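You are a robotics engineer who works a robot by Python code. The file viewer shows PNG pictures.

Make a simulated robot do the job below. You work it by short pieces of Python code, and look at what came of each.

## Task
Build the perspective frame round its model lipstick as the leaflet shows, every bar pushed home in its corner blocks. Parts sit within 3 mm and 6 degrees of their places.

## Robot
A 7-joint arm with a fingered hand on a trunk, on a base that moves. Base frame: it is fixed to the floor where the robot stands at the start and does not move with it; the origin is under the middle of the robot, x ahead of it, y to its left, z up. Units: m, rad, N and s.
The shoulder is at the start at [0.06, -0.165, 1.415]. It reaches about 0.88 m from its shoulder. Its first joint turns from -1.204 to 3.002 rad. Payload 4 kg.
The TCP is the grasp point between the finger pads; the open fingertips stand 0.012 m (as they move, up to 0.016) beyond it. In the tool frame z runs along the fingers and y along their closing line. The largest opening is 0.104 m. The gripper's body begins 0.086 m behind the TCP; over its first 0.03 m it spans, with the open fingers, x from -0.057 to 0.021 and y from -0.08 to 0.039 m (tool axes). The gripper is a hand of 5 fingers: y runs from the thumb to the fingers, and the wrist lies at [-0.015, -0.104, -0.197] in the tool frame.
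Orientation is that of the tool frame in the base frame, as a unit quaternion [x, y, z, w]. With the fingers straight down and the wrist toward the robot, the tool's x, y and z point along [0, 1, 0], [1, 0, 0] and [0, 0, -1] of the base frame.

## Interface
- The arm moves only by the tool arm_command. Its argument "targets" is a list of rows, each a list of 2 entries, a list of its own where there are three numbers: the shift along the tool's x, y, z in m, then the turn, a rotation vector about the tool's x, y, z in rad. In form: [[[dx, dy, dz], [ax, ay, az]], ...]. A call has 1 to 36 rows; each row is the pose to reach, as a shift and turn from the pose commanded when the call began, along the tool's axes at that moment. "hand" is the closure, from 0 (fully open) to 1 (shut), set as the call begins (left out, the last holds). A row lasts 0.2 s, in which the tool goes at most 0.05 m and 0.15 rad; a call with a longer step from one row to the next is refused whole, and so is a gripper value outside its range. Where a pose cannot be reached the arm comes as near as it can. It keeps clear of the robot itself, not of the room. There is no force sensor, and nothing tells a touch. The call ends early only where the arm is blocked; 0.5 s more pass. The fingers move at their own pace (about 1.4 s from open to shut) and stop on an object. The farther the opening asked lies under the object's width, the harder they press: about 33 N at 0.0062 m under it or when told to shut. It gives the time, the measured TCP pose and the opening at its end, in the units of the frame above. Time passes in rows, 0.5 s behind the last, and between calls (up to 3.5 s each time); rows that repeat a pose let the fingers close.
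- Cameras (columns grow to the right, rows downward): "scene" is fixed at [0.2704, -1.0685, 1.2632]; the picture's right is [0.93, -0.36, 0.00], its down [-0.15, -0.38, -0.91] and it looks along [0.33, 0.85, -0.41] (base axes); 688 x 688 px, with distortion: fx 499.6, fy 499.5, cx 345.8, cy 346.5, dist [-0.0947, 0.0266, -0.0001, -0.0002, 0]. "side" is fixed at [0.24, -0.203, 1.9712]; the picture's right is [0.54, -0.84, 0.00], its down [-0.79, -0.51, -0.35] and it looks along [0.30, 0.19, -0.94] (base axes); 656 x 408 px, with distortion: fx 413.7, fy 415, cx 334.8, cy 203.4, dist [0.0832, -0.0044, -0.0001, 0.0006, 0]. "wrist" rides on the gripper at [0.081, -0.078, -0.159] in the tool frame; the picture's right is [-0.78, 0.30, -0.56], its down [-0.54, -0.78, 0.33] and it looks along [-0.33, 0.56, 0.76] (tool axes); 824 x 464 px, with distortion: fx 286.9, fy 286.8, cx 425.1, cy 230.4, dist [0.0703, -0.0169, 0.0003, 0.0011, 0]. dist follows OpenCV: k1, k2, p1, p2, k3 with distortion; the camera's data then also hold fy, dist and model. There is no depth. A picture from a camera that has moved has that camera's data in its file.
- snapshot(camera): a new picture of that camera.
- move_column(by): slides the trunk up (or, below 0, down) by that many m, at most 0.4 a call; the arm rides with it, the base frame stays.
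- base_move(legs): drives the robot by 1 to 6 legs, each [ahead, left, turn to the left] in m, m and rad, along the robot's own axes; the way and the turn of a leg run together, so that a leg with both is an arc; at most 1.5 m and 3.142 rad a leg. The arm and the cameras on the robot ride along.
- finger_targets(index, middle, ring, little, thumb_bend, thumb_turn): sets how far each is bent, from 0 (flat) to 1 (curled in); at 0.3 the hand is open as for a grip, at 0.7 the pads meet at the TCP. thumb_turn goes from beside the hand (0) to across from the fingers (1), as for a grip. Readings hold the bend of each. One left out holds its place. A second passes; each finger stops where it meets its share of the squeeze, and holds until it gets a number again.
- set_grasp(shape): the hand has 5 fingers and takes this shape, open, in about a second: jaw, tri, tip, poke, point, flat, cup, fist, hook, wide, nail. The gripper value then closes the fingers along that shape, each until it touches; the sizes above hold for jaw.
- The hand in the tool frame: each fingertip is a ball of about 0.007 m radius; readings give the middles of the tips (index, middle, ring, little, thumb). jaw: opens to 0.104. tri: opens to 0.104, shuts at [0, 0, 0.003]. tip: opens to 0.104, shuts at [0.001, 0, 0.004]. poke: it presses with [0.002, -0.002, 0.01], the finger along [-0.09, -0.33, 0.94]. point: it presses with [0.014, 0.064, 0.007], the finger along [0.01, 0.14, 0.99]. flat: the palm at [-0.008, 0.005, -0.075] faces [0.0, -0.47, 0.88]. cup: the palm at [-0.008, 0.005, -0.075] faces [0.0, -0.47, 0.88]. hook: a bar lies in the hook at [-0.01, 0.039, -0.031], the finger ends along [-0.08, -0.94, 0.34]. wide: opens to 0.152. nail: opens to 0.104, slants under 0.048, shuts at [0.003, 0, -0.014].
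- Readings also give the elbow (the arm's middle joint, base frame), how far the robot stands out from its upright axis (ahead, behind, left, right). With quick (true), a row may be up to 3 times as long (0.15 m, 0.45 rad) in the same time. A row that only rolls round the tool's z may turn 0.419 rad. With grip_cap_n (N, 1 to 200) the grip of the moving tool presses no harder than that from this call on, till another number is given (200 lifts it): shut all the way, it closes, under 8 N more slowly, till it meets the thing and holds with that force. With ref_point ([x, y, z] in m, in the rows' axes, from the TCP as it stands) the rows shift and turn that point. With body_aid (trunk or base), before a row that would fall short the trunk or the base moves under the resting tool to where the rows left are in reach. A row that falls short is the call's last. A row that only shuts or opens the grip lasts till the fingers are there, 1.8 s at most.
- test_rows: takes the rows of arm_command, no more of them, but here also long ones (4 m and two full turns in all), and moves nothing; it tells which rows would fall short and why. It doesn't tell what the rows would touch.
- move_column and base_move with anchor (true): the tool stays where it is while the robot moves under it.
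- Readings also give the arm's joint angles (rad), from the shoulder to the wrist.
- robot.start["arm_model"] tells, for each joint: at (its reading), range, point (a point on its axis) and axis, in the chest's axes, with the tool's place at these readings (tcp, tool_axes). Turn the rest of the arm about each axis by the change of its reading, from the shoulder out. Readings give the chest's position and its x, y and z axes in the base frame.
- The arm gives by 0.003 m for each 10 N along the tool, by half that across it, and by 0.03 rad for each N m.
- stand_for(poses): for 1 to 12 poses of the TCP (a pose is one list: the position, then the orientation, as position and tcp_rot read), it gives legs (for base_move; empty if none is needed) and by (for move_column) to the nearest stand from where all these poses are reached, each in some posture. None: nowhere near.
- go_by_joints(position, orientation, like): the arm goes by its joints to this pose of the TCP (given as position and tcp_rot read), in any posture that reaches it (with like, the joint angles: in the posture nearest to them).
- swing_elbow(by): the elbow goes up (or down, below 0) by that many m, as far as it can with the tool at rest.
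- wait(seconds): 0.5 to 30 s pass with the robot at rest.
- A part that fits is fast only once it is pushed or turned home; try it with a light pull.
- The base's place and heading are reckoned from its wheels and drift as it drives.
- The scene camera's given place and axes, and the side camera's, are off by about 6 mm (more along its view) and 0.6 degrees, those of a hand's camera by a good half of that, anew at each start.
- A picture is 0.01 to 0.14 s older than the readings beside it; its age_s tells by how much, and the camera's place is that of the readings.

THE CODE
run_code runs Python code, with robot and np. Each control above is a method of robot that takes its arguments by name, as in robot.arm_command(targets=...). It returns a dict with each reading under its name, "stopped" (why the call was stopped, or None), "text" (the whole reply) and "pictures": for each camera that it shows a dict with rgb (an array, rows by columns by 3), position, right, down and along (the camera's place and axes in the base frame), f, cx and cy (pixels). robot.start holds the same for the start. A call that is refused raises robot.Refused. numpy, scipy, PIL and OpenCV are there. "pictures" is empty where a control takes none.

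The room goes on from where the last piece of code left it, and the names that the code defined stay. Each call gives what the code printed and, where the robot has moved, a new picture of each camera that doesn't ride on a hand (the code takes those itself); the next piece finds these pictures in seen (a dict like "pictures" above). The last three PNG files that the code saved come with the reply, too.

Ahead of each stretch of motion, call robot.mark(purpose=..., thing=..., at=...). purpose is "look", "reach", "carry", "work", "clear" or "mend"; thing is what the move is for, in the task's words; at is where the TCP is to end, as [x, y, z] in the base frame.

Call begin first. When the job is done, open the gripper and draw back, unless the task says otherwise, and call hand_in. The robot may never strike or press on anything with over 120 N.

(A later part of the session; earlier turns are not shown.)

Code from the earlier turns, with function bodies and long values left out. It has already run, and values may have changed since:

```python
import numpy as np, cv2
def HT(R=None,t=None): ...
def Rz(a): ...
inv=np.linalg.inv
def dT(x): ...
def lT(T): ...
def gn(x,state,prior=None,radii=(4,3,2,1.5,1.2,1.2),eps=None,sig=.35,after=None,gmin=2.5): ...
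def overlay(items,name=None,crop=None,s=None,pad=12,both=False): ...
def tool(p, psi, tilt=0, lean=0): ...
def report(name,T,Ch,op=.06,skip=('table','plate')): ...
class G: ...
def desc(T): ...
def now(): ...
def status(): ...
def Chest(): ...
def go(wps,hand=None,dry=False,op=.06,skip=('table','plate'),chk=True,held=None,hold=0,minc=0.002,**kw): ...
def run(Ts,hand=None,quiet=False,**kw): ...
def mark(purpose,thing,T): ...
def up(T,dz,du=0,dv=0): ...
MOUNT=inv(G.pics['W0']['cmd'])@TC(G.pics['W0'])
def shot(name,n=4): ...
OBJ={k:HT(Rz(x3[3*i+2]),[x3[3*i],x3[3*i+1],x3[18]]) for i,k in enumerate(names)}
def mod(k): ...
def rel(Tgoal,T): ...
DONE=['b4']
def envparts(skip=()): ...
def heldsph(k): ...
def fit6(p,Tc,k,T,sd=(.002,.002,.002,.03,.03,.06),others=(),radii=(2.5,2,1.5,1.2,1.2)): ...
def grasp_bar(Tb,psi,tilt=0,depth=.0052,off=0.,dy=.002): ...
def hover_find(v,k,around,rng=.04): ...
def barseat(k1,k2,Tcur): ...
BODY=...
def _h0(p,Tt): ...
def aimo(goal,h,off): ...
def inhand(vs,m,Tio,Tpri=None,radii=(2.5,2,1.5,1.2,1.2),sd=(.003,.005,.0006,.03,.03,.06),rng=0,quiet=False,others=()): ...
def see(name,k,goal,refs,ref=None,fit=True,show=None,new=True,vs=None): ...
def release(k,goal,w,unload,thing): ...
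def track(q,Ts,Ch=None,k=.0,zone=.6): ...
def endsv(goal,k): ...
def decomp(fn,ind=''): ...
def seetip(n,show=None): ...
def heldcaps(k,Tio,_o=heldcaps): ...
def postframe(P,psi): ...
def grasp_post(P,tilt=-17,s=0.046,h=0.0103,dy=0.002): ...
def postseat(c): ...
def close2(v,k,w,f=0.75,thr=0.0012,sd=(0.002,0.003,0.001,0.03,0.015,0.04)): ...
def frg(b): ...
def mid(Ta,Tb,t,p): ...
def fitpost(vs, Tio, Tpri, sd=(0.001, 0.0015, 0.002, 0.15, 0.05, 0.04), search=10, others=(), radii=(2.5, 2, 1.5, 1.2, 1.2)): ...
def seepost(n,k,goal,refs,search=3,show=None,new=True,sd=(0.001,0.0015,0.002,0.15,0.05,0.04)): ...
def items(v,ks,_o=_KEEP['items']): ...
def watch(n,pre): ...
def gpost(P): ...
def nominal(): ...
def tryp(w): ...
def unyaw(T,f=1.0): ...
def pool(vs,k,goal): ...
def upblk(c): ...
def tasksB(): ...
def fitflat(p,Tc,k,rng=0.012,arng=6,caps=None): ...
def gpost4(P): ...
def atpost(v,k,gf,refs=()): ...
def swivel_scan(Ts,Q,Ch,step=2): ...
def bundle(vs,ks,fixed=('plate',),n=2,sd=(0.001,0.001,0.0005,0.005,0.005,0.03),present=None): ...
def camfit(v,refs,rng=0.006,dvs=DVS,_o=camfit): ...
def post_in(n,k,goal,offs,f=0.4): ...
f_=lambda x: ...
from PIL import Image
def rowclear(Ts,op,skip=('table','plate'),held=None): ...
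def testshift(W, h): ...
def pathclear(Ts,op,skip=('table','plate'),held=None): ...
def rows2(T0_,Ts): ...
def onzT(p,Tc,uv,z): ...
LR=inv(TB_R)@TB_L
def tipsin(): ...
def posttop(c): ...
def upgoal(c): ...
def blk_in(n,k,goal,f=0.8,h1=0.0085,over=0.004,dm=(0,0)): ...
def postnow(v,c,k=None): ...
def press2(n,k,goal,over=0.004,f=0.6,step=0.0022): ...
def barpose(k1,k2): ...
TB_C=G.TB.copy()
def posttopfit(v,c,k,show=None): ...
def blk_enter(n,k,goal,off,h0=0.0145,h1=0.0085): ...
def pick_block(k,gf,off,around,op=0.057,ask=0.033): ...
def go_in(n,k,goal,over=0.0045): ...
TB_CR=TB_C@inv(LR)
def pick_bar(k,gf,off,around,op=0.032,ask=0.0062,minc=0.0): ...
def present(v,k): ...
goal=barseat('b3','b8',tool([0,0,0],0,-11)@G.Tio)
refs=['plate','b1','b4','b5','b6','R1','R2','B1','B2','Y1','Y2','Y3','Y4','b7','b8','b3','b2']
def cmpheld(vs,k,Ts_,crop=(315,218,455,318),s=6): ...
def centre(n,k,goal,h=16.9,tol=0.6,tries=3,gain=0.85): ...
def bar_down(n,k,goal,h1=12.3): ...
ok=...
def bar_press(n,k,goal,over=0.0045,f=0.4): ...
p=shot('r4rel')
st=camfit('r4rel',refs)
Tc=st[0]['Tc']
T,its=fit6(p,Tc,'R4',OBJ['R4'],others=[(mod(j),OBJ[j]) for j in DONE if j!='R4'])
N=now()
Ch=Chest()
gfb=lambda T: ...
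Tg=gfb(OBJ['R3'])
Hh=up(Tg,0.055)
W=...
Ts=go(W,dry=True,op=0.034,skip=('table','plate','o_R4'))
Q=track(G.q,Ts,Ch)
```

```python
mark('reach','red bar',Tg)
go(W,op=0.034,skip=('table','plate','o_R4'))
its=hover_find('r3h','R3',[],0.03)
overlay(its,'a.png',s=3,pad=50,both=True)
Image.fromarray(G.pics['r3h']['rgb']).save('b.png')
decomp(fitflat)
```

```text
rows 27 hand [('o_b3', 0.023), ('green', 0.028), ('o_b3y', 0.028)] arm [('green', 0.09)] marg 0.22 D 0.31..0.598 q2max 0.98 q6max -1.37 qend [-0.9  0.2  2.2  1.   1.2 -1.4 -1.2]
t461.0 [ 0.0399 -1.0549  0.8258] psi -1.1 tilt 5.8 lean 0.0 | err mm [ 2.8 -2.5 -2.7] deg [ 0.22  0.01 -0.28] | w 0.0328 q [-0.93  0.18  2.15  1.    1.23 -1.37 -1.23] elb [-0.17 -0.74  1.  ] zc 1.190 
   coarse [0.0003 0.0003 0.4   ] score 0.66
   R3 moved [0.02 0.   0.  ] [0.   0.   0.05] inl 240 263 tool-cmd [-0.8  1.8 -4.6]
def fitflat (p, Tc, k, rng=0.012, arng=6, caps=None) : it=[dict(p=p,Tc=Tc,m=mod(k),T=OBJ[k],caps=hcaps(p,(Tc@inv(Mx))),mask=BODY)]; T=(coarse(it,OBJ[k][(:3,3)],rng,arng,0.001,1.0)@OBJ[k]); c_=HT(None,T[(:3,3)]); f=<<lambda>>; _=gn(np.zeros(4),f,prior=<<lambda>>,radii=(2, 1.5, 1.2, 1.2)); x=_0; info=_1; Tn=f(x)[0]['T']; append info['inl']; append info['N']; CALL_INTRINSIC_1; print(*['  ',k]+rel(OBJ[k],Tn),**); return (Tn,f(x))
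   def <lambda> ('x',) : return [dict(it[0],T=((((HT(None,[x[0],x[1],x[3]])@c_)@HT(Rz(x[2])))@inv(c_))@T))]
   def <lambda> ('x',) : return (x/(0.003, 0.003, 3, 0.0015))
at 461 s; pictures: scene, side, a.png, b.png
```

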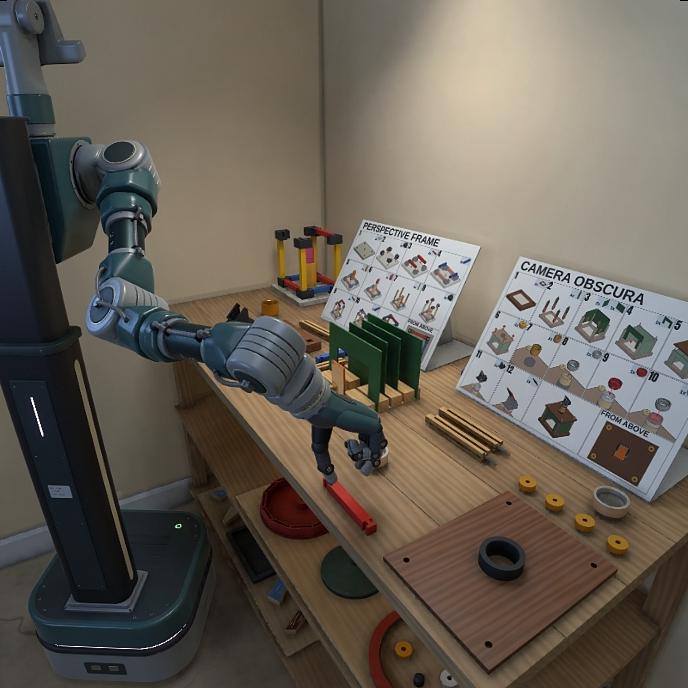

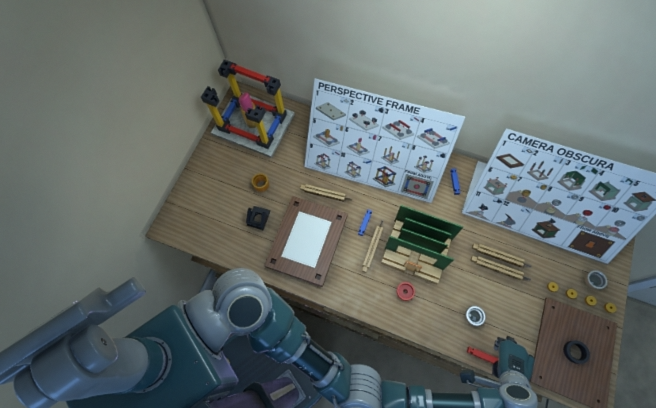

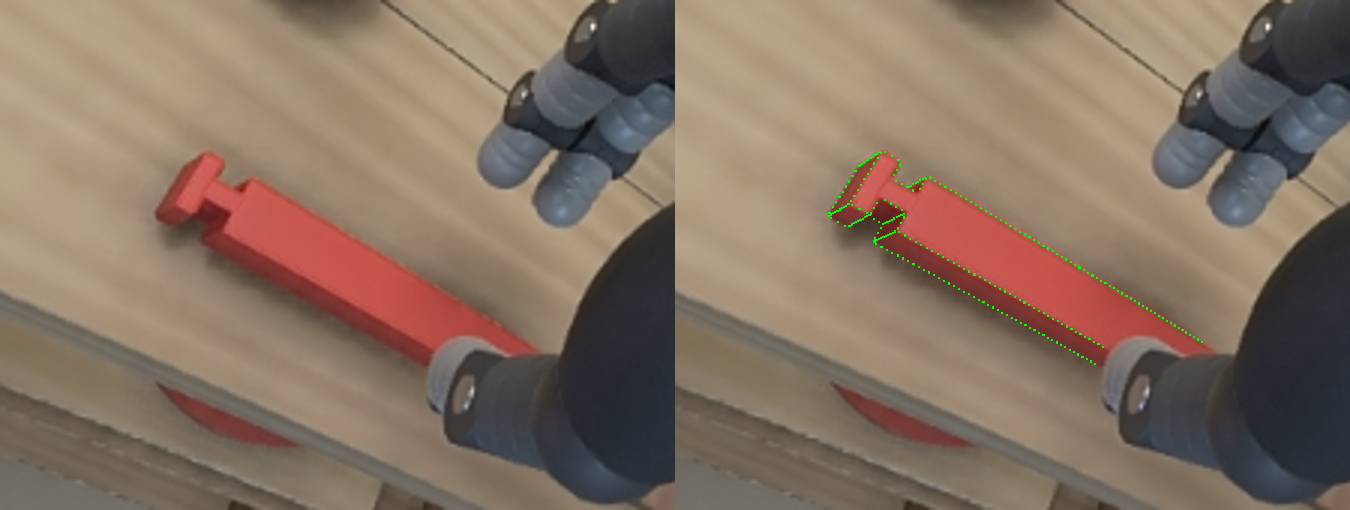

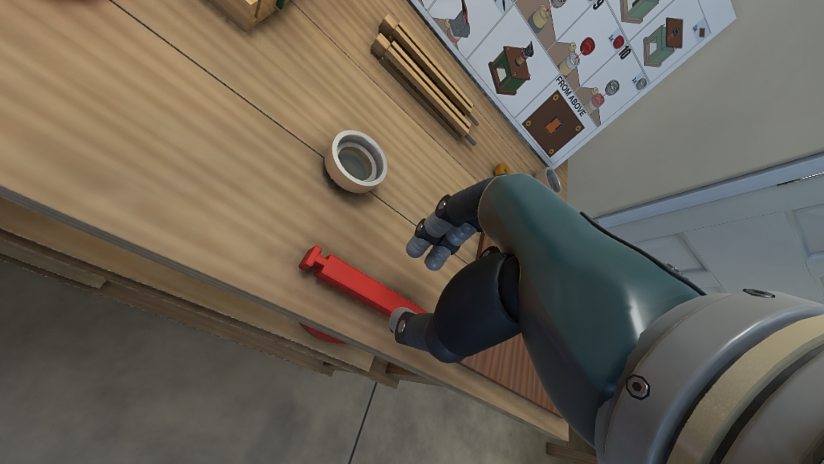

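```python
ok=pick_bar('R3',gfb,[-1.6,3.0,-4.0],[],op=0.034)
N=now(); Ch=Chest(); hs_=heldsph('R3'); sk=('table','plate','o_R3')
goal=barseat('b7','b2',tool([0,0,0],0,6)@G.Tio); print(G.span,desc(goal@inv(G.Tio)))
Tp=LR@up(goal,0.024)@inv(G.Tio)
W=[(up(N,0.09,0.01,0.015),0.05,0.8),(tool([.14,-.92,.94],-10,4),0.06,1),(tool([.26,-.72,.945],-15,-4),0.1,1),(tool([.325,-.47,.915],-8,-8),0.1,1),(LR@tool([.37,-.26,1.003],-3,2),0.05,1),(up(Tp,0.016),0.012,0.6),(Tp,0,0.3)]
Ts=go(W,dry=True,op=0.012,held=hs_,skip=sk); rowclear(Ts,0.012,sk,hs_)
Q=track(G.q,Ts,Ch); swivel_scan(Ts[::2],Q[::2],Ch)
```

```text
rows 5 hand [('lens', 0.037), ('wpost2', 0.184), ('rack', 0.19)] arm [('o_R3', 0.179)] marg 0.23 D 0.60..0.614 q2max 0.20 q6max -1.29 qend [-0.9  0.2  2.1  0.9  1.2 -1.3 -1.3]
t462.4 [ 0.0398 -1.0557  0.776 ] psi -1.1 tilt 5.8 lean 0.0 | err mm [ 1.1 -0.3 -1.5] deg [ 0.22  0.01 -0.33] | w 0.0328 q [-0.89  0.21  2.12  0.88  1.23 -1.28 -1.34] elb [-0.16 -0.74  0.99] zc 1.190 
  moved [ 0.97 -1.32  0.  ] [0.   0.   0.54] 205/239 tool-cmd [-1.6   3.   -2.56] to go (tool) [-1.1  1.   1.6] [-0.1 -0.3 -0.8]
  inhand ['R3c'] d mm [ 1.1  3.9 -0.1] deg [-0.2 -0.4 -2.2] sd [0.23 0.51 0.89] [1.13 0.75 0.57] 72 42 0.428
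t464.0 [ 0.0409 -1.0565  0.7747] psi 0.1 tilt 6.1 lean -0.1 | err mm [ 1.5 -0.2 -1.7] deg [ 0.2  -0.13 -0.01] | w 0.0139 q [-0.89  0.22  2.12  0.86  1.24 -1.28 -1.37] elb [-0.16 -0.74  0.99] zc 1.190 
t465.0 [ 0.0401 -1.0562  0.7749] psi 0.1 tilt 6.2 lean -0.1 | err mm [ 0.7  0.1 -1.5] deg [ 0.04 -0.11 -0.01] | w 0.0101 q [-0.89  0.22  2.12  0.86  1.24 -1.28 -1.37] elb [-0.16 -0.74  0.99] zc 1.190 
  inhand ['R3f'] d mm [ 2.1  6.2 -0.3] deg [ 0.4 -0.1  5.5] sd [0.13 0.55 0.89] [0.97 0.61 0.49] 80 48 0.404
[[-4.3, 9.3, -6.4], [15.6, 6.0, -1.7], [-3.1, -15.3, -4.2]]
0.117928886643246 [ 0.4053 -0.1408  0.9568] psi 3.9 tilt 5.9 lean 0.2
  rows 29 hand [('o_b7y', 0.007), ('o_b2', 0.007), ('o_b7', 0.011)] arm [('wood', 0.086)] marg 0.10 D 0.31..0.609 q2max 1.15 q6max -1.31 qend [ 0.9  0.8 -0.6  1.5  0.4 -1.8  1.1]
  test: every row is in reach
fingertips at the last pose, as now bent (base frame): [[0.657, 0.451, 0.977], [0.658, 0.43, 0.981], [0.643, 0.423, 1.045], [0.644, 0.413, 1.052], [0.633, 0.444, 0.979]]
    14 [ 0.2829 -0.6319  0.9344] psi -12.5 tilt -5.4 lean 0.1 [('green', 0.018)]
    28 [ 0.3946 -0.1423  0.9908] psi 4.5 tilt 5.9 lean 0.2 [('o_b7y', 0.018)]
    29 [ 0.3947 -0.1421  0.9808] psi 4.5 tilt 5.9 lean 0.2 [('o_b7y', 0.007)]
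   [ 0.04 -1.05  0.79] pred [-0.16 -0.74  0.99] worst 0.159 table [-0.02 -0.73  0.98]
   [ 0.09 -0.98  0.9 ] pred [-0.18 -0.73  0.98] worst 0.128 table [-0.06 -0.7   0.94]
   [ 0.19 -0.84  0.94] pred [-0.15 -0.71  0.95] worst 0.081 wood [-0.03 -0.65  0.9 ]
   [ 0.27 -0.67  0.94] pred [-0.09 -0.69  0.93] worst 0.043 wood [-0.01 -0.59  0.88]
   [ 0.32 -0.5   0.92] pred [-0.   -0.66  0.92] worst 0.031 wood [ 0.01 -0.52  0.87]
   [ 0.35 -0.33  0.97] pred [ 0.17 -0.62  1.02] worst 0.097 green [ 0.15 -0.57  0.97]
   [ 0.38 -0.21  1.  ] pred [ 0.22 -0.5   1.07] worst 0.171 holder [ 0.21 -0.47  1.03]
   [ 0.39 -0.14  0.98] pred [ 0.22 -0.43  1.06] worst 0.099 wallL [ 0.14 -0.35  0.98]
at 465 s; pictures: scene, side, b.png, a.png
```

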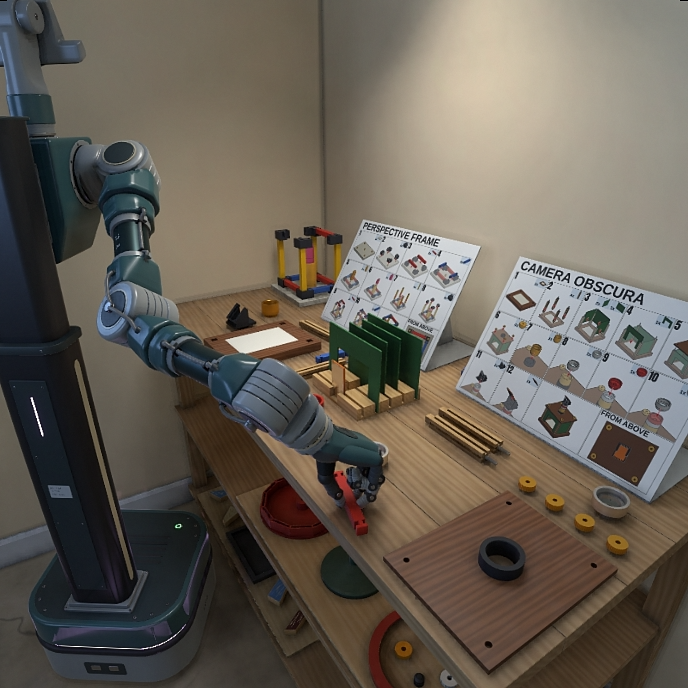

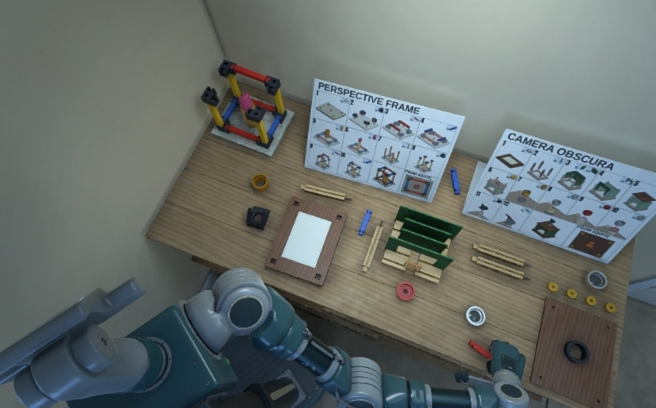

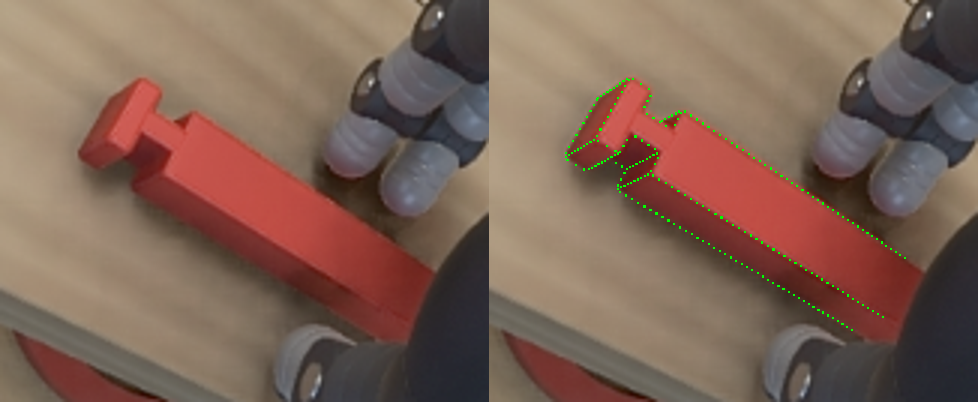

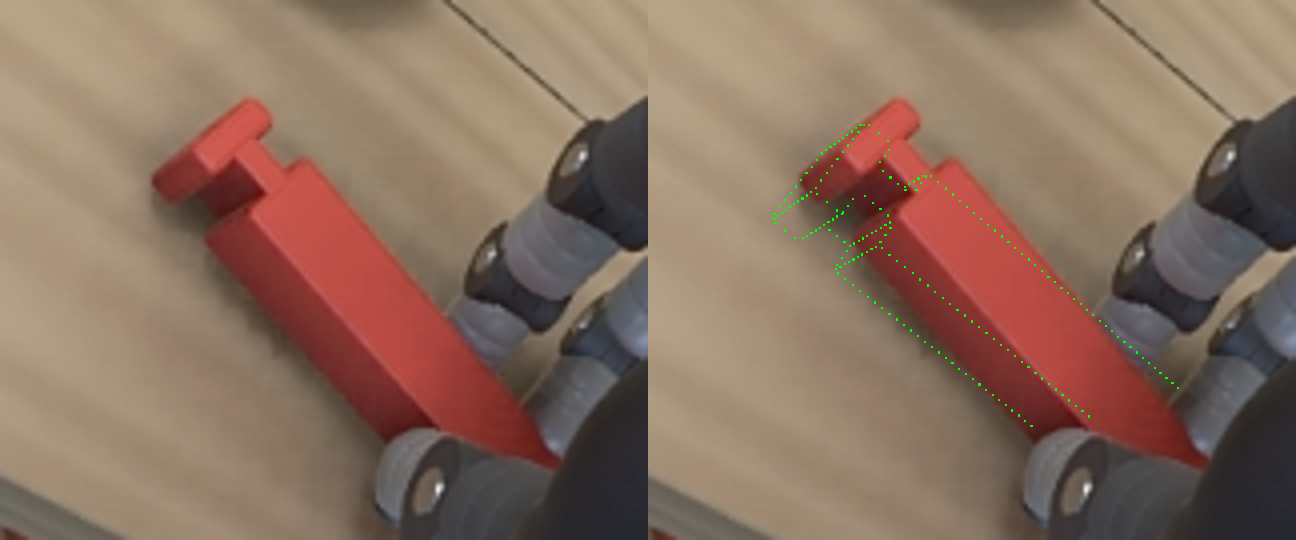

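```python
print(G.r['fingertips'],G.r['bend'])
def widefit(v,k,T0_,sd=(0.004,0.006,0.002,0.3,0.1,0.4)):
    best=None
    for yz in (-24,-16,-8,0,8,16,24):
        for rx in (-15,0,15):
            Tin=dT([0,0,0,0,0,np.radians(yz)])@T0_@dT([0,0,-0.0078,0,0,0])@dT([0,0,0,np.radians(rx),0,0])@dT([0,0,0.0078,0,0,0])
            try: T,it=inhand(v,mod(k),Tin,T0_,sd=sd,rng=0.004,quiet=True)
            except Exception as e: continue
            s=G.ih['inl']
            if best is None or s>best[0]: best=(s,T,it,dict(G.ih))
    x=lT(best[1]@inv(T0_)); print(v,best[0],best[3]['N'],np.round(x[:3]*1000,1),np.round(np.degrees(x[3:]),1))
    return best[1],best[2]
Tc_,it1=widefit('R3c','R3',G.Tpri)
G.Tio,it=widefit('R3f','R3',G.Tpri)
overlay(it,'a.png',s=4,pad=40,both=True); print(tipsin())
Image.fromarray(np.hstack([G.pics[v]['rgb'][190:370,300:520] for v in ('R3g','R3c','R3f')])).resize((1980,540),Image.LANCZOS).save('b.png')
print(desc(now()@G.Tio@HT(Rz(0))) if False else rel(OBJ['R3'],now()@inv(now())@G.Tt@G.Tio))
```

```text
[[0.0054, 0.0141, 0.0042], [-0.0145, 0.0089, 0.0015], [-0.0242, -0.0063, -0.0618], [-0.0346, -0.0084, -0.0677], [0.0063, -0.0105, 0.0019]] [0.65, 0.7, 1.0, 1.0, 0.65, 0.99]
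R3c 166 189 [-0.3  2.4 -2.9] [ 1.2 -2.2 17.6]
R3f 180 209 [ 2.5  2.7 -1.9] [ 1.9  0.7 15.1]
[[-5.8, 12.3, -7.9], [14.3, 12.3, -2.9], [-0.5, -11.8, -5.8]]
(array([1.86, 4.08, 2.69]), array([  0.92,   0.39, -16.05]))
at 465 s; pictures: a.png, b.png
```

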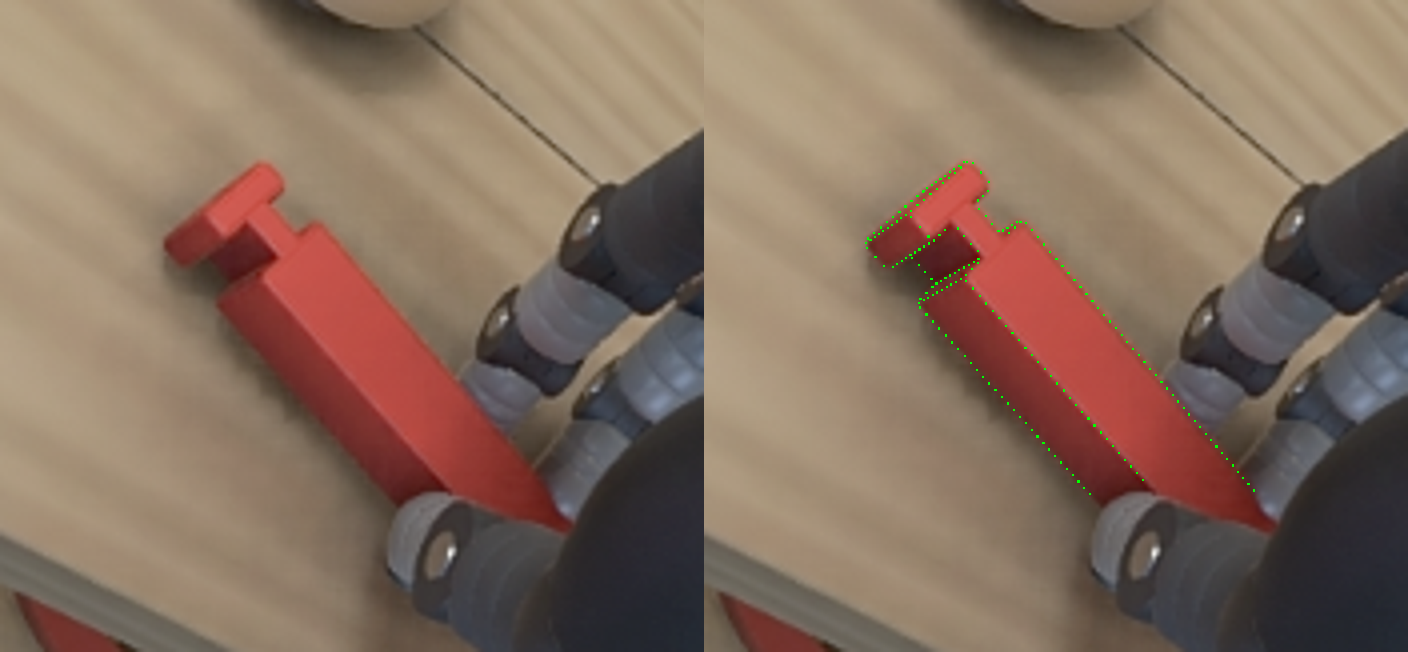

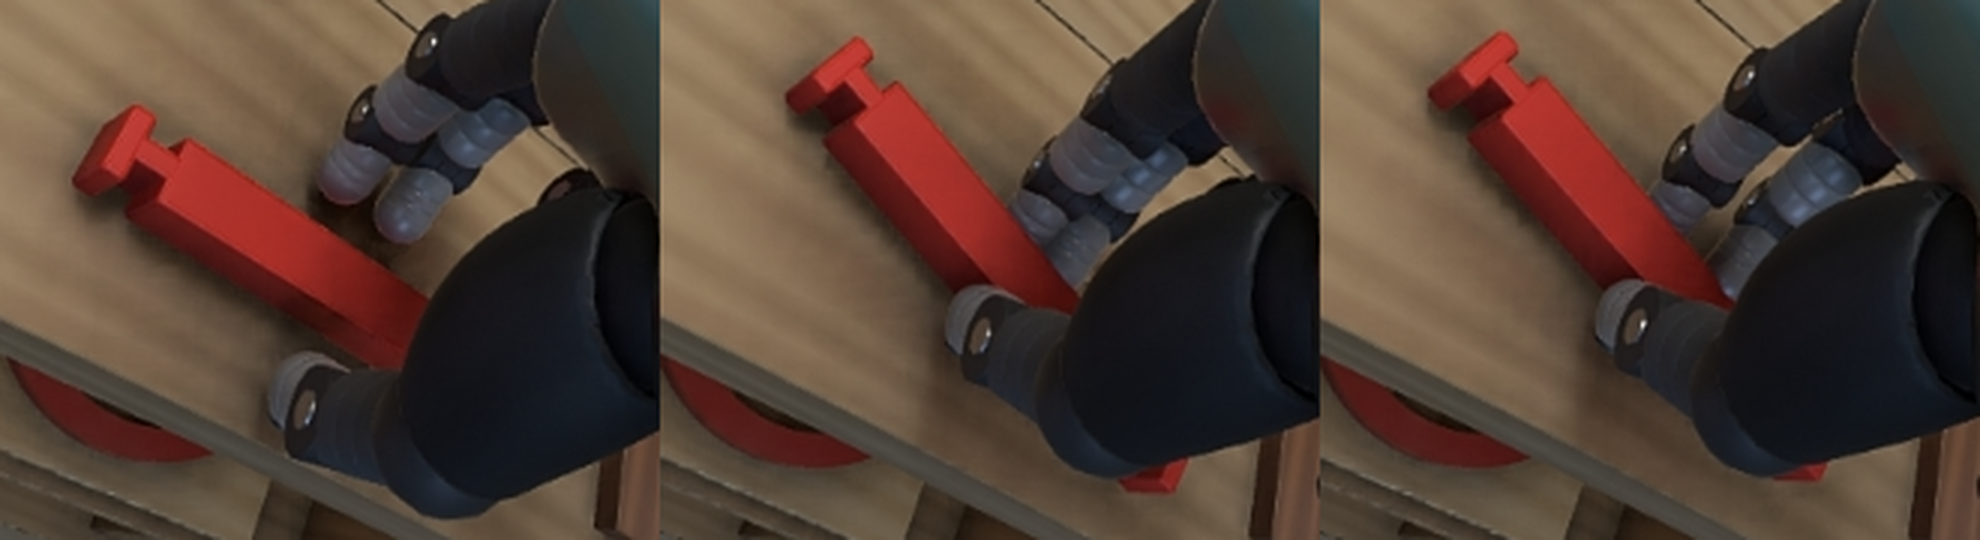

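```python
G.Tpri=G.Tio.copy(); hs_=heldsph('R3')
goal=barseat('b7','b2',tool([0,0,0],14,6)@G.Tio); print(G.span,desc(goal@inv(G.Tio)))
Tp=LR@up(goal,0.026)@inv(G.Tio)
W=[(up(N,0.09,0.01,0.015),0.05,0.8),(tool([.14,-.92,.945],-6,4),0.06,1),(tool([.26,-.70,.952],-6,-4),0.1,1),(tool([.33,-.47,.915],2,-9),0.1,1),(LR@tool([.37,-.27,1.005],10,2),0.05,1),(up(Tp,0.016),0.012,0.6),(Tp,0,0.3)]
Ts=go(W,dry=True,op=0.012,held=hs_,skip=sk); rowclear(Ts,0.012,sk,hs_)
Q=track(G.q,Ts,Ch); swivel_scan(Ts[::2],Q[::2],Ch)
assert Q[:,1].max()<1.2
mark('carry','red bar',LR@goal@inv(G.Tio))
go(W,op=0.012,held=hs_,skip=sk)
G.TB=TB_C
refs=['plate','b1','b4','b5','b6','R1','R2','B1','B2','Y1','Y2','Y3','Y4','b7','b8','b3','b2','R4']
G.ref=(0,0,-0.0156); G.sd=(0.002,0.003,0.002,0.05,0.04,0.08)
G.crop=(180,110,600,464); G.cs=2.2
st=see('r3a','R3',goal,refs,show='b.png'); print(G.info['inl'],G.info['N'],tipsin())
cmpheld(['R3f','r3a'],'R3',[G.Tpri,G.Tpri],crop=(330,190,490,370),s=5)
```

```text
0.117928886643246 [ 0.4094 -0.1415  0.9553] psi 13.6 tilt 6.7 lean -0.2
  rows 29 hand [('o_b7y', 0.009), ('o_b2', 0.009), ('o_b7', 0.012)] arm [('wood', 0.09)] marg 0.18 D 0.32..0.609 q2max 1.09 q6max -1.31 qend [ 0.8  0.8 -0.5  1.6  0.4 -1.8  0.8]
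  test: every row is in reach
fingertips at the last pose, as now bent (base frame): [[0.659, 0.453, 0.977], [0.664, 0.433, 0.982], [0.65, 0.424, 1.046], [0.652, 0.414, 1.052], [0.637, 0.442, 0.979]]
    29 [ 0.3988 -0.1428  0.9813] psi 14.2 tilt 6.7 lean -0.2 [('o_b7y', 0.009)]
   [ 0.04 -1.05  0.79] pred [-0.16 -0.74  0.99] worst 0.159 table [-0.02 -0.73  0.98]
   [ 0.09 -0.98  0.91] pred [-0.18 -0.73  0.98] worst 0.131 table [-0.06 -0.7   0.94]
   [ 0.19 -0.83  0.95] pred [-0.15 -0.72  0.96] worst 0.088 wood [-0.03 -0.65  0.91]
   [ 0.27 -0.67  0.95] pred [-0.09 -0.7   0.94] worst 0.047 wood [-0.   -0.59  0.88]
   [ 0.32 -0.5   0.93] pred [-0.   -0.67  0.92] worst 0.035 wood [ 0.02 -0.53  0.87]
   [ 0.35 -0.33  0.98] pred [ 0.16 -0.62  1.01] worst 0.08 wood [ 0.12 -0.51  0.92]
   [ 0.38 -0.21  1.  ] pred [ 0.22 -0.51  1.05] worst 0.087 holder [ 0.15 -0.4   0.96]
   [ 0.4  -0.14  0.98] pred [ 0.21 -0.44  1.04] worst 0.095 holder [ 0.14 -0.36  0.97]
  rows 29 hand [('o_b7y', 0.009), ('o_b2', 0.009), ('o_b7', 0.012)] arm [('wood', 0.09)] marg 0.18 D 0.32..0.609 q2max 1.09 q6max -1.31 qend [ 0.8  0.8 -0.5  1.6  0.4 -1.8  0.8]
t471.9 [ 0.3974 -0.1426  0.9818] psi 14.2 tilt 6.4 lean -0.3 | err mm [-1.4  0.3  0.5] deg [ 0.33  0.01 -0.04] | w 0.0101 q [ 0.76  0.7  -0.25  1.59  0.23 -1.81  0.71] elb [ 0.19 -0.42  1.01] zc 1.190 
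  r3a part-goal [-1.81  0.42 23.79] [0.98 0.1  0.46] | tool-cmd [-2.45  0.03 -1.16] | inhand [0.1 0.7 1.1] [-0.1  0.7 -0.3] 167/209
    ends near [-2.3  0.4 24.8] far [-1.3  0.4 22.8]
1914 2522 [[-5.5, 11.6, -6.8], [14.5, 11.6, -1.6], [-0.3, -12.5, -4.8]]
at 472 s; pictures: scene, side, b.png, a.png
```

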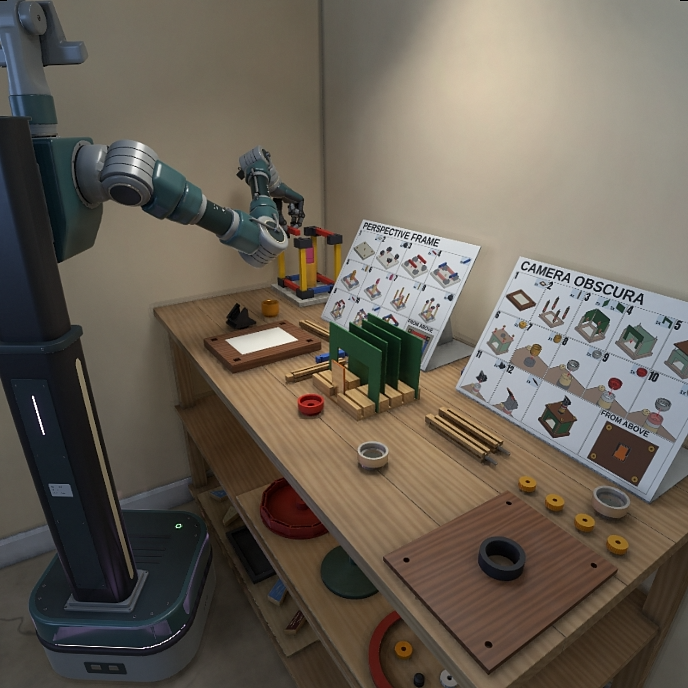

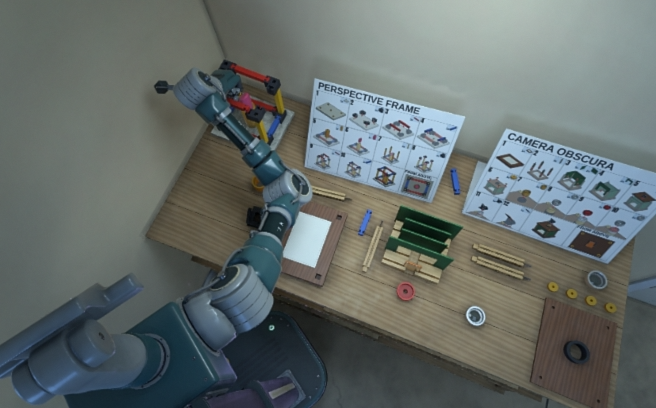

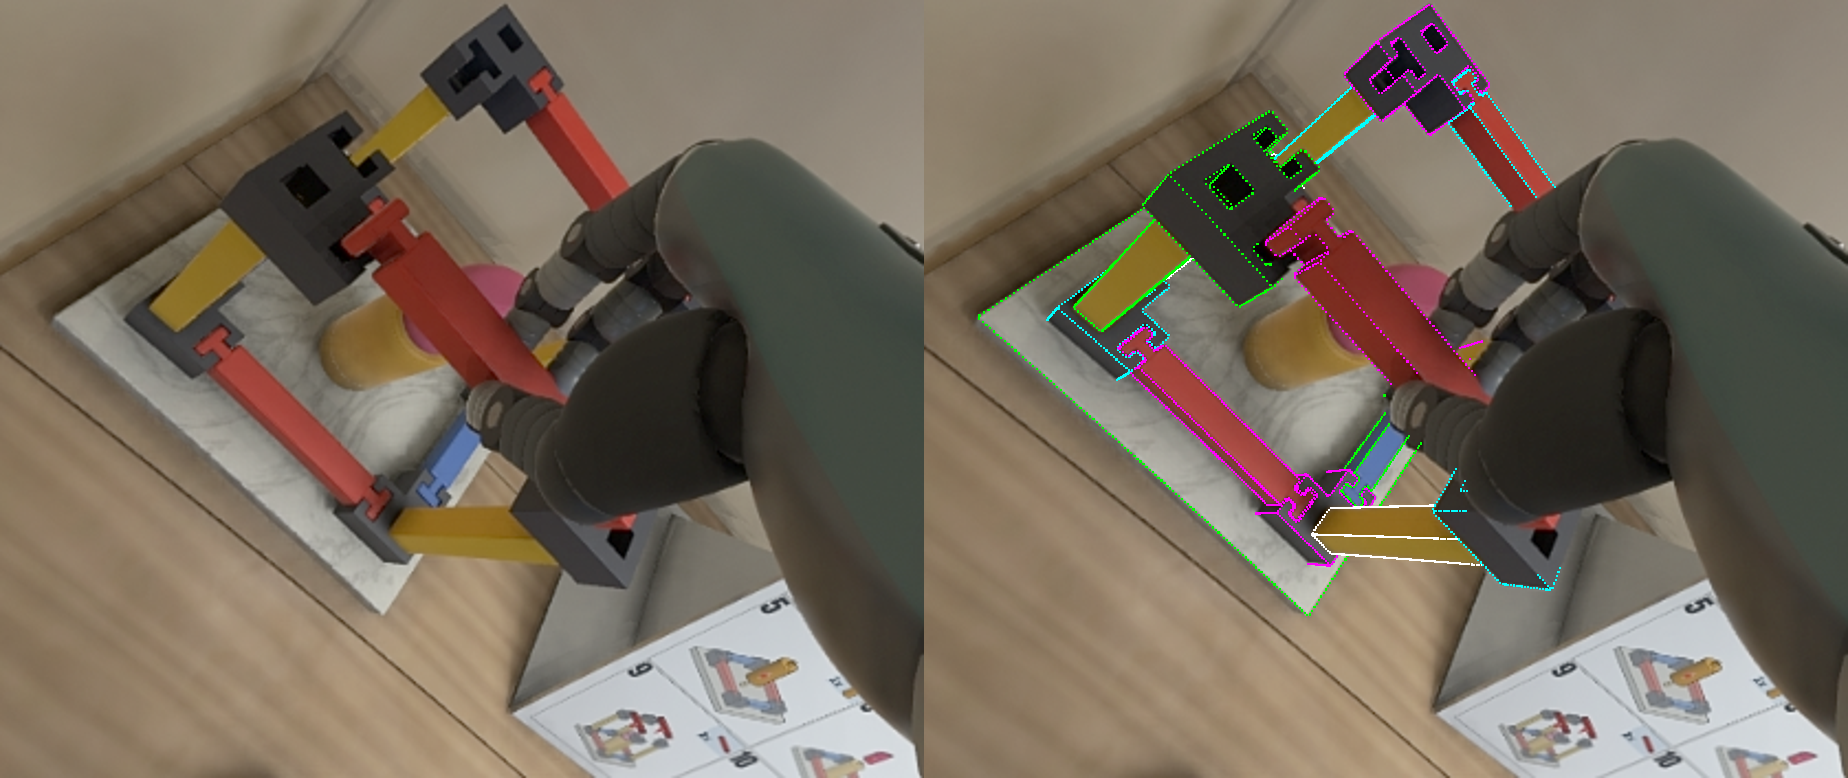

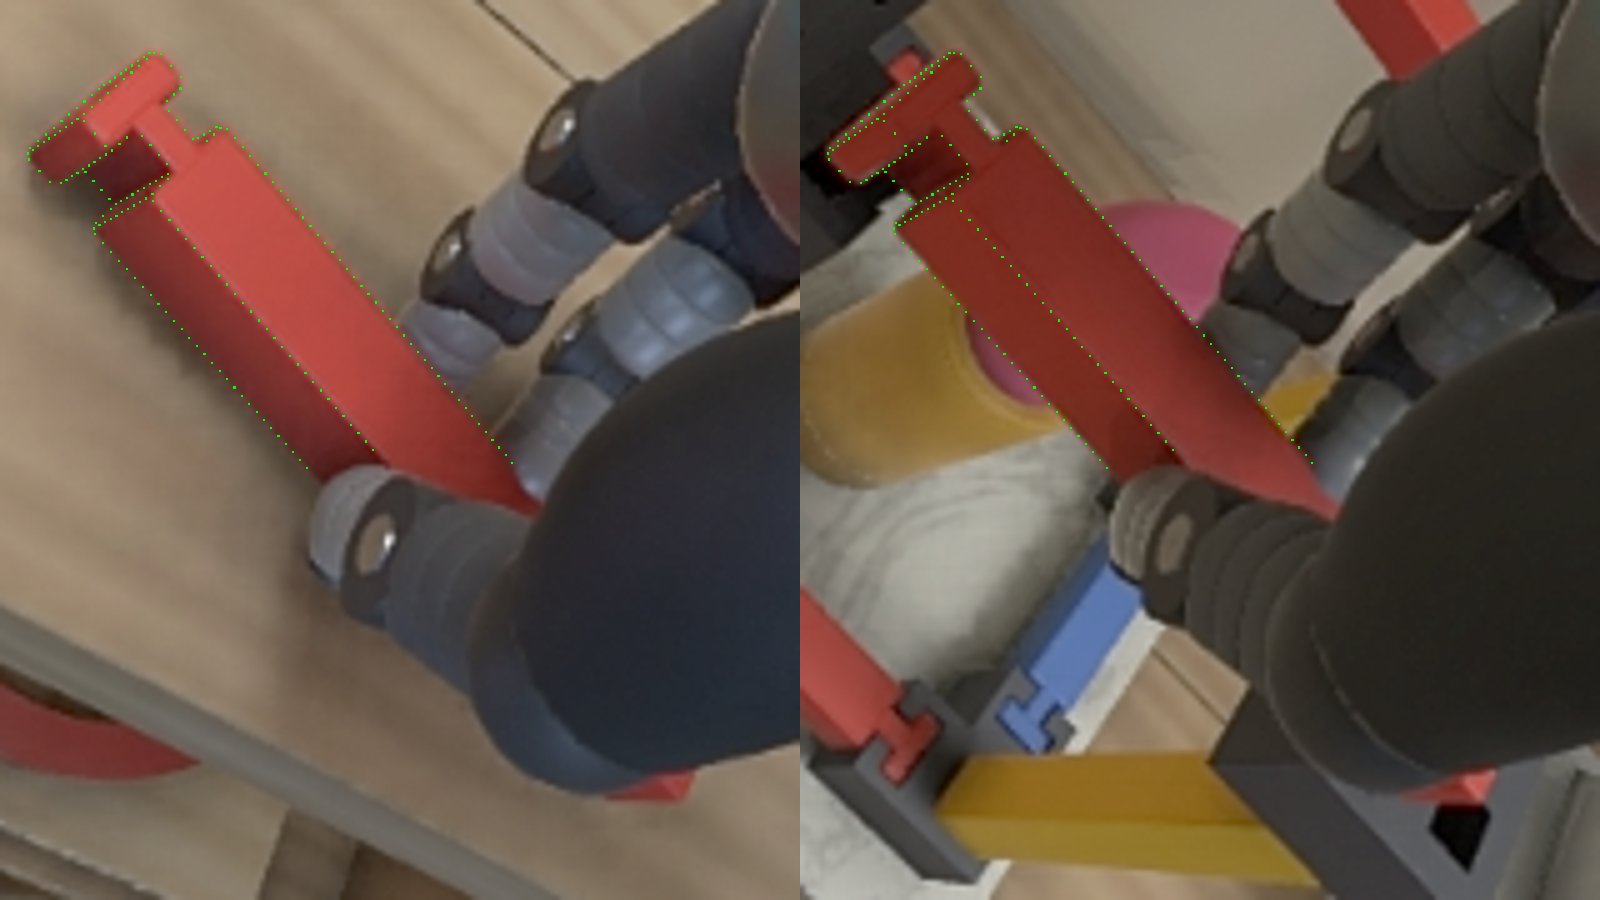

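```python
def rawover(v,k,Ts_,crop,s):
    ims=[]
    for T_ in Ts_:
        p=G.pics[v]
        overlay([dict(p=p,Tc=MOUNT@dT(G.xh),m=mod(k),T=T_,caps=[],mask=BODY,others=())],'t.png',crop=crop,s=s,both=False)
        ims.append(np.array(Image.open('t.png').convert('RGB')))
    import os; os.remove('t.png')
    Image.fromarray(np.hstack(ims)).save('a.png')
rawover('R3f','R3',[G.Tpri,G.Tio],(440,330,480,360),20)
print(type(BODY),getattr(BODY,'shape',None))
decomp(gn)
```

```text
<class 'numpy.ndarray'> (464, 824)
def gn (x, state, prior=None, radii=(4, 3, 2, 1.5, 1.2, 1.2), eps=None, sig=0.35, after=None, gmin=2.5) : x=np.array(x,float); if eps NOT_NONE->L128; ->L130; L128:; L130:; eps=eps; L136:; for in radii (end L1770); r=it; if after FALSE->L174; after(x); L174:; st=state(x); ob=[]; L198:; for in st (end L550); s=it; _=visible(s['p'],s['Tc'],s['m'],s['T'],s.get('others',()),s.get('caps',()),s.get('mask')); S=_0; uv=_1; t=_2; if (len(S)==0) FALSE->L430; ob.append(None); ->L198; L430:; _=measure(s['p'],uv,t,r,gmin); q=_0; n=_1; w=_2; ob.append((S,q,n,(w*s.get('wt',1)))); ->L198; L550:; st; rr=<rr>; L614:; for in ob (end L644); o=it; if o NOT_NONE->L630; ->L614; L630:; append o[3]; ->L614; L644:; ob; o=o; w0=np.concatenate([]); e=rr(x); L760:; for in range(len(x)) (end L886); i=it; append ((rr((x+(np.eye(len(x))[i]*eps[i])))-e)/eps[i]); ->L760; L886:; range(len(x)); i=i; J=np.stack([],1); if prior FALSE->L1164; pe=prior(x); L1018:; for in range(len(x)) (end L1144); i=it; append ((prior((x+(np.eye(len(x))[i]*eps[i])))-pe)/eps[i]); ->L1018; L1144:; range(len(x)); i=i; PJ=np.stack([],1); L1164:; dx=np.zeros(len(x)); L1248:; for in range(8) (end L1750); it=it; ee=(e+(J@dx)); c=max(0.35,(r*0.3)); w=(((w0/(1+((ee/c)**2)))/(sig**2))/3); A=(J.T@(J*w[(:,None)])); b=(J.T@(w*e));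 if prior FALSE->L1518; A=(A+(PJ.T@PJ)); b=(b+(PJ.T@pe)); L1518:; dx=-np.linalg.solve(((A+(1e-09*np.diag(np.diag(A))))+(1e-12*np.eye(len(x)))),b); ->L1248; L1750:; range(8); x=(x+dx); ->L136; L1770:; radii; ee=(e+(J@dx)); g=(w0>0); if after FALSE->L1830; after(x); L1830:; return (x,dict(n=int(g.sum()),N=len(g),inl=int((g&(abs(ee)<0.5)).sum()),med=round(float(np.median(abs(ee[g]))),3),sd=np.sqrt(np.diag(np.linalg.pinv(A))))); !SWAP; np.full(len(x),1e-05); !SWAP; o=?; !SWAP; !SWAP; i=?; !SWAP; !SWAP; i=?
   def rr ('x',) : out=[]; L44:; for in zip(state(x),ob) (end L310); _=it; s=_0; o=_1; if o NOT_NONE->L64; ->L44; L64:; X=(o[0]@s.get('v',s['m'].v)); out.append(((cproj(s['p'],ap((inv(s['Tc'])@s['T']),X))-o[1])*o[2]).sum(1)); ->L44; L310:; zip(state(x),ob); return np.concatenate(out)
at 472 s; pictures: a.png
```

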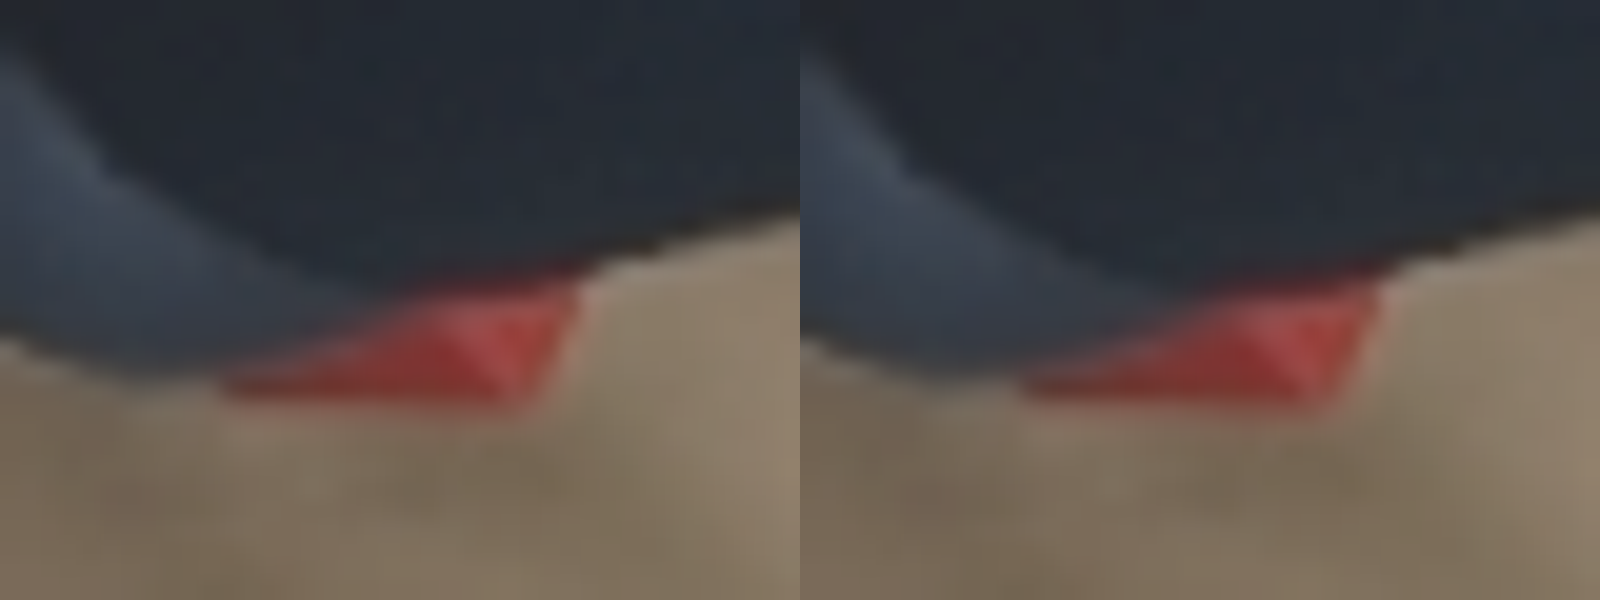

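```python
print(BODY.dtype,BODY[347,600],BODY[100,100],BODY[349,460])
yy,xx=np.mgrid[:464,:824]
win=(yy>349.3-(xx-450)*0.27)&(xx>453)&(xx<473)&(yy<356)&(yy>344)
M2=(~win).astype(BODY.dtype)*BODY[347,600]
def fitheld(vs,k,T0_,Tpri,sd,extra=None,wt=3):
    Tc=MOUNT@dT(G.xh)
    base=[dict(p=G.pics[v],Tc=Tc,m=mod(k),caps=_h0(G.pics[v],np.eye(4)),mask=BODY,others=()) for v in vs]
    if extra is not None: base+=[dict(p=G.pics[v],Tc=Tc,m=mod(k),caps=[],mask=extra,others=(),wt=wt) for v in vs]
    f=lambda x:[dict(b,T=dT(x)@Tpri) for b in base]
    x,info=gn(lT(T0_@inv(Tpri)),f,prior=lambda x:x/np.array(sd),radii=(2.5,2,1.5,1.2,1.2),gmin=1.2)
    print(vs,np.round(x[:3]*1000,2),np.round(np.degrees(x[3:]),2),'sd',np.round(info['sd'][:3]*1000,2),np.round(np.degrees(info['sd'][3:]),2),info['inl'],info['N'])
    return dT(x)@Tpri,f(x)
sdl=(0.002,0.003,0.002,0.05,0.04,0.08)
for vs in (['R3f'],['r3a'],['R3f','r3a']):
    T1,it=fitheld(vs,'R3',G.Tpri,G.Tpri,sdl); T2,it=fitheld(vs,'R3',G.Tpri,G.Tpri,sdl,M2)
overlay(it[2:3],'a.png',crop=(440,330,480,360),s=20,both=False)
```

```text
bool True False True
['R3f'] [ 0.04 -0.16 -0.25] [ 0.04 -0.06  0.06] sd [0.11 0.46 0.72] [0.44 0.42 0.3 ] 179 211
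['R3f'] [ 0.01 -0.04 -0.03] [-0.04  0.05  0.  ] sd [0.07 0.18 0.31] [0.4  0.3  0.18] 190 222
['r3a'] [0.14 0.7  1.09] [-0.07  0.65 -0.28] sd [0.1  0.44 0.7 ] [0.54 0.45 0.3 ] 167 209
['r3a'] [ 0.2  -0.02  0.19] [ 0.27 -0.21  0.54] sd [0.09 0.22 0.38] [0.52 0.35 0.2 ] 173 222
['R3f', 'r3a'] [0.07 0.14 0.21] [ 0.08 -0.2   0.18] sd [0.08 0.33 0.53] [0.34 0.34 0.23] 336 418
['R3f', 'r3a'] [0.1  0.03 0.15] [-0.04 -0.22  0.31] sd [0.06 0.14 0.24] [0.32 0.23 0.14] 358 444
at 472 s; pictures: a.png
```

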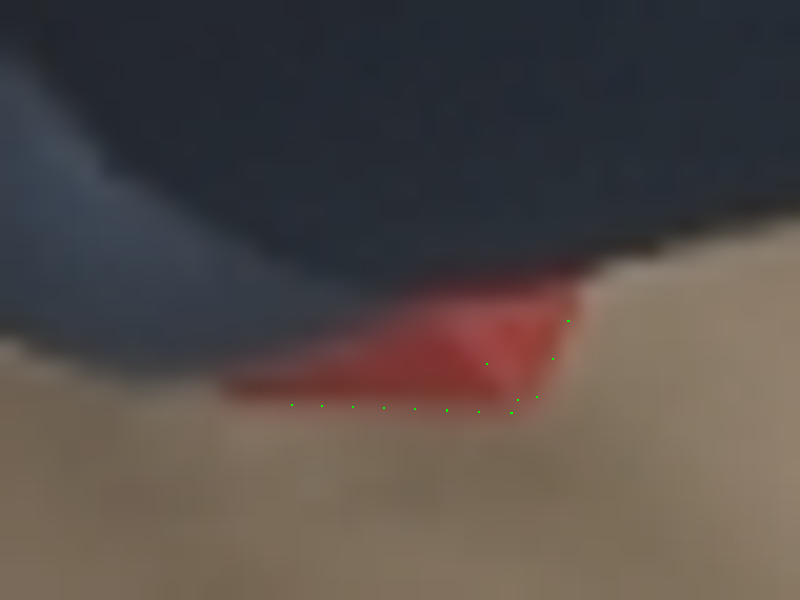

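```python
G.Tio=T2.copy(); G.Tpri=T2.copy(); G.sd=(0.0003,0.0003,0.0001,0.002,0.001,0.004)
Tc=camfit('r3a',refs)[0]['Tc']
for k_ in ('b2','b7'): fit6(G.pics['r3a'],Tc,k_,OBJ[k_],sd=(0.001,0.001,0.0003,0.005,0.005,0.03),others=[(mod('R3'),G.Tt@G.Tio)])
st=see('r3a','R3',goal,refs,new=False)
mark('work','red bar',goal@inv(G.Tio))
A=aimo(goal,0.0178,[-0.9,-0.4,-1.2])
run([up(A,0.004),up(A,0.0015),A,A],quiet=True)
st=see('r3b','R3',goal,refs); status()
ok=centre('r3c','R3',goal); print(ok)
if ok: ok=bar_down('r3d','R3',goal); print(ok)
```

```text
fit6 b2 [ 0.17  0.11 -0.18] [0.1  0.13 0.2 ] sd [0.05 0.14 0.22] 246 230
  fit6 b7 [ 0.02 -0.2  -0.02] [ 0.02 -0.03  0.35] sd [0.16 0.23 0.28] 85 80
  r3a part-goal [-2.37  0.25 24.67] [ 0.14 -0.14 -0.11] | tool-cmd [-2.45  0.03 -1.16] | inhand [0.1 0.1 0. ] [ 0.  0. -0.] 165/209
    ends near [-2.3  0.2 24.8] far [-2.5  0.3 24.5]
  r3b part-goal [ 0.23  0.07 18.16] [-0.35  0.23 -0.16] | tool-cmd [-0.62 -0.26 -0.82] | inhand [0.1 0.1 0. ] [-0.  0.  0.] 154/209
    ends near [ 0.4  0.1 17.8] far [ 0.1  0.1 18.5]
t472.7 [ 0.4106 -0.1406  0.9754] psi 13.7 tilt 6.7 lean -0.1 | err mm [0.3 0.7 0.9] deg [ 0.14  0.03 -0.07] | w 0.0101 q [ 0.76  0.7  -0.25  1.57  0.23 -1.8   0.7 ] elb [ 0.2  -0.41  1.01] zc 1.190 
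  r3c0 part-goal [-0.08 -0.82 16.67] [-0.35  0.25 -0.12] | tool-cmd [-0.73 -1.08 -1.24] | inhand [0.1 0.1 0. ] [-0.  0. -0.] 155/209
    ends near [ 0.  -0.8 16.3] far [-0.2 -0.8 17. ]
  r3c1 part-goal [-0.92  1.25 16.94] [-0.34  0.2  -0.17] | tool-cmd [-1.65  0.25 -1.2 ] | inhand [0.1 0.1 0. ] [-0.  0.  0.] 157/209
    ends near [-0.7  1.2 16.6] far [-1.1  1.3 17.3]
  r3c2 part-goal [-0.49 -0.6  16.64] [-0.31  0.24 -0.13] | tool-cmd [-1.98 -0.53 -1.47] | inhand [0.1 0.1 0. ] [-0.  0. -0.] 152/209
    ends near [-0.4 -0.6 16.3] far [-0.6 -0.6 17. ]
True
  r3d part-goal [ 0.12  0.62 12.71] [0.03 0.38 0.03] | tool-cmd [-1.57  0.72 -0.67] | inhand [0.  0.3 0.4] [ 0.1  0.4 -0.1] 143/182
    ends near [ 0.1  0.6 12.7] far [ 0.1  0.6 12.7]
t475.3 [ 0.411  -0.1406  0.9712] psi 13.7 tilt 6.7 lean -0.1 | err mm [0.1 1.2 1.9] deg [ 0.14  0.03 -0.07] | w 0.0101 q [ 0.75  0.7  -0.25  1.57  0.23 -1.79  0.71] elb [ 0.2  -0.41  1.01] zc 1.190 
True
at 475 s; pictures: scene, side, a.png
```

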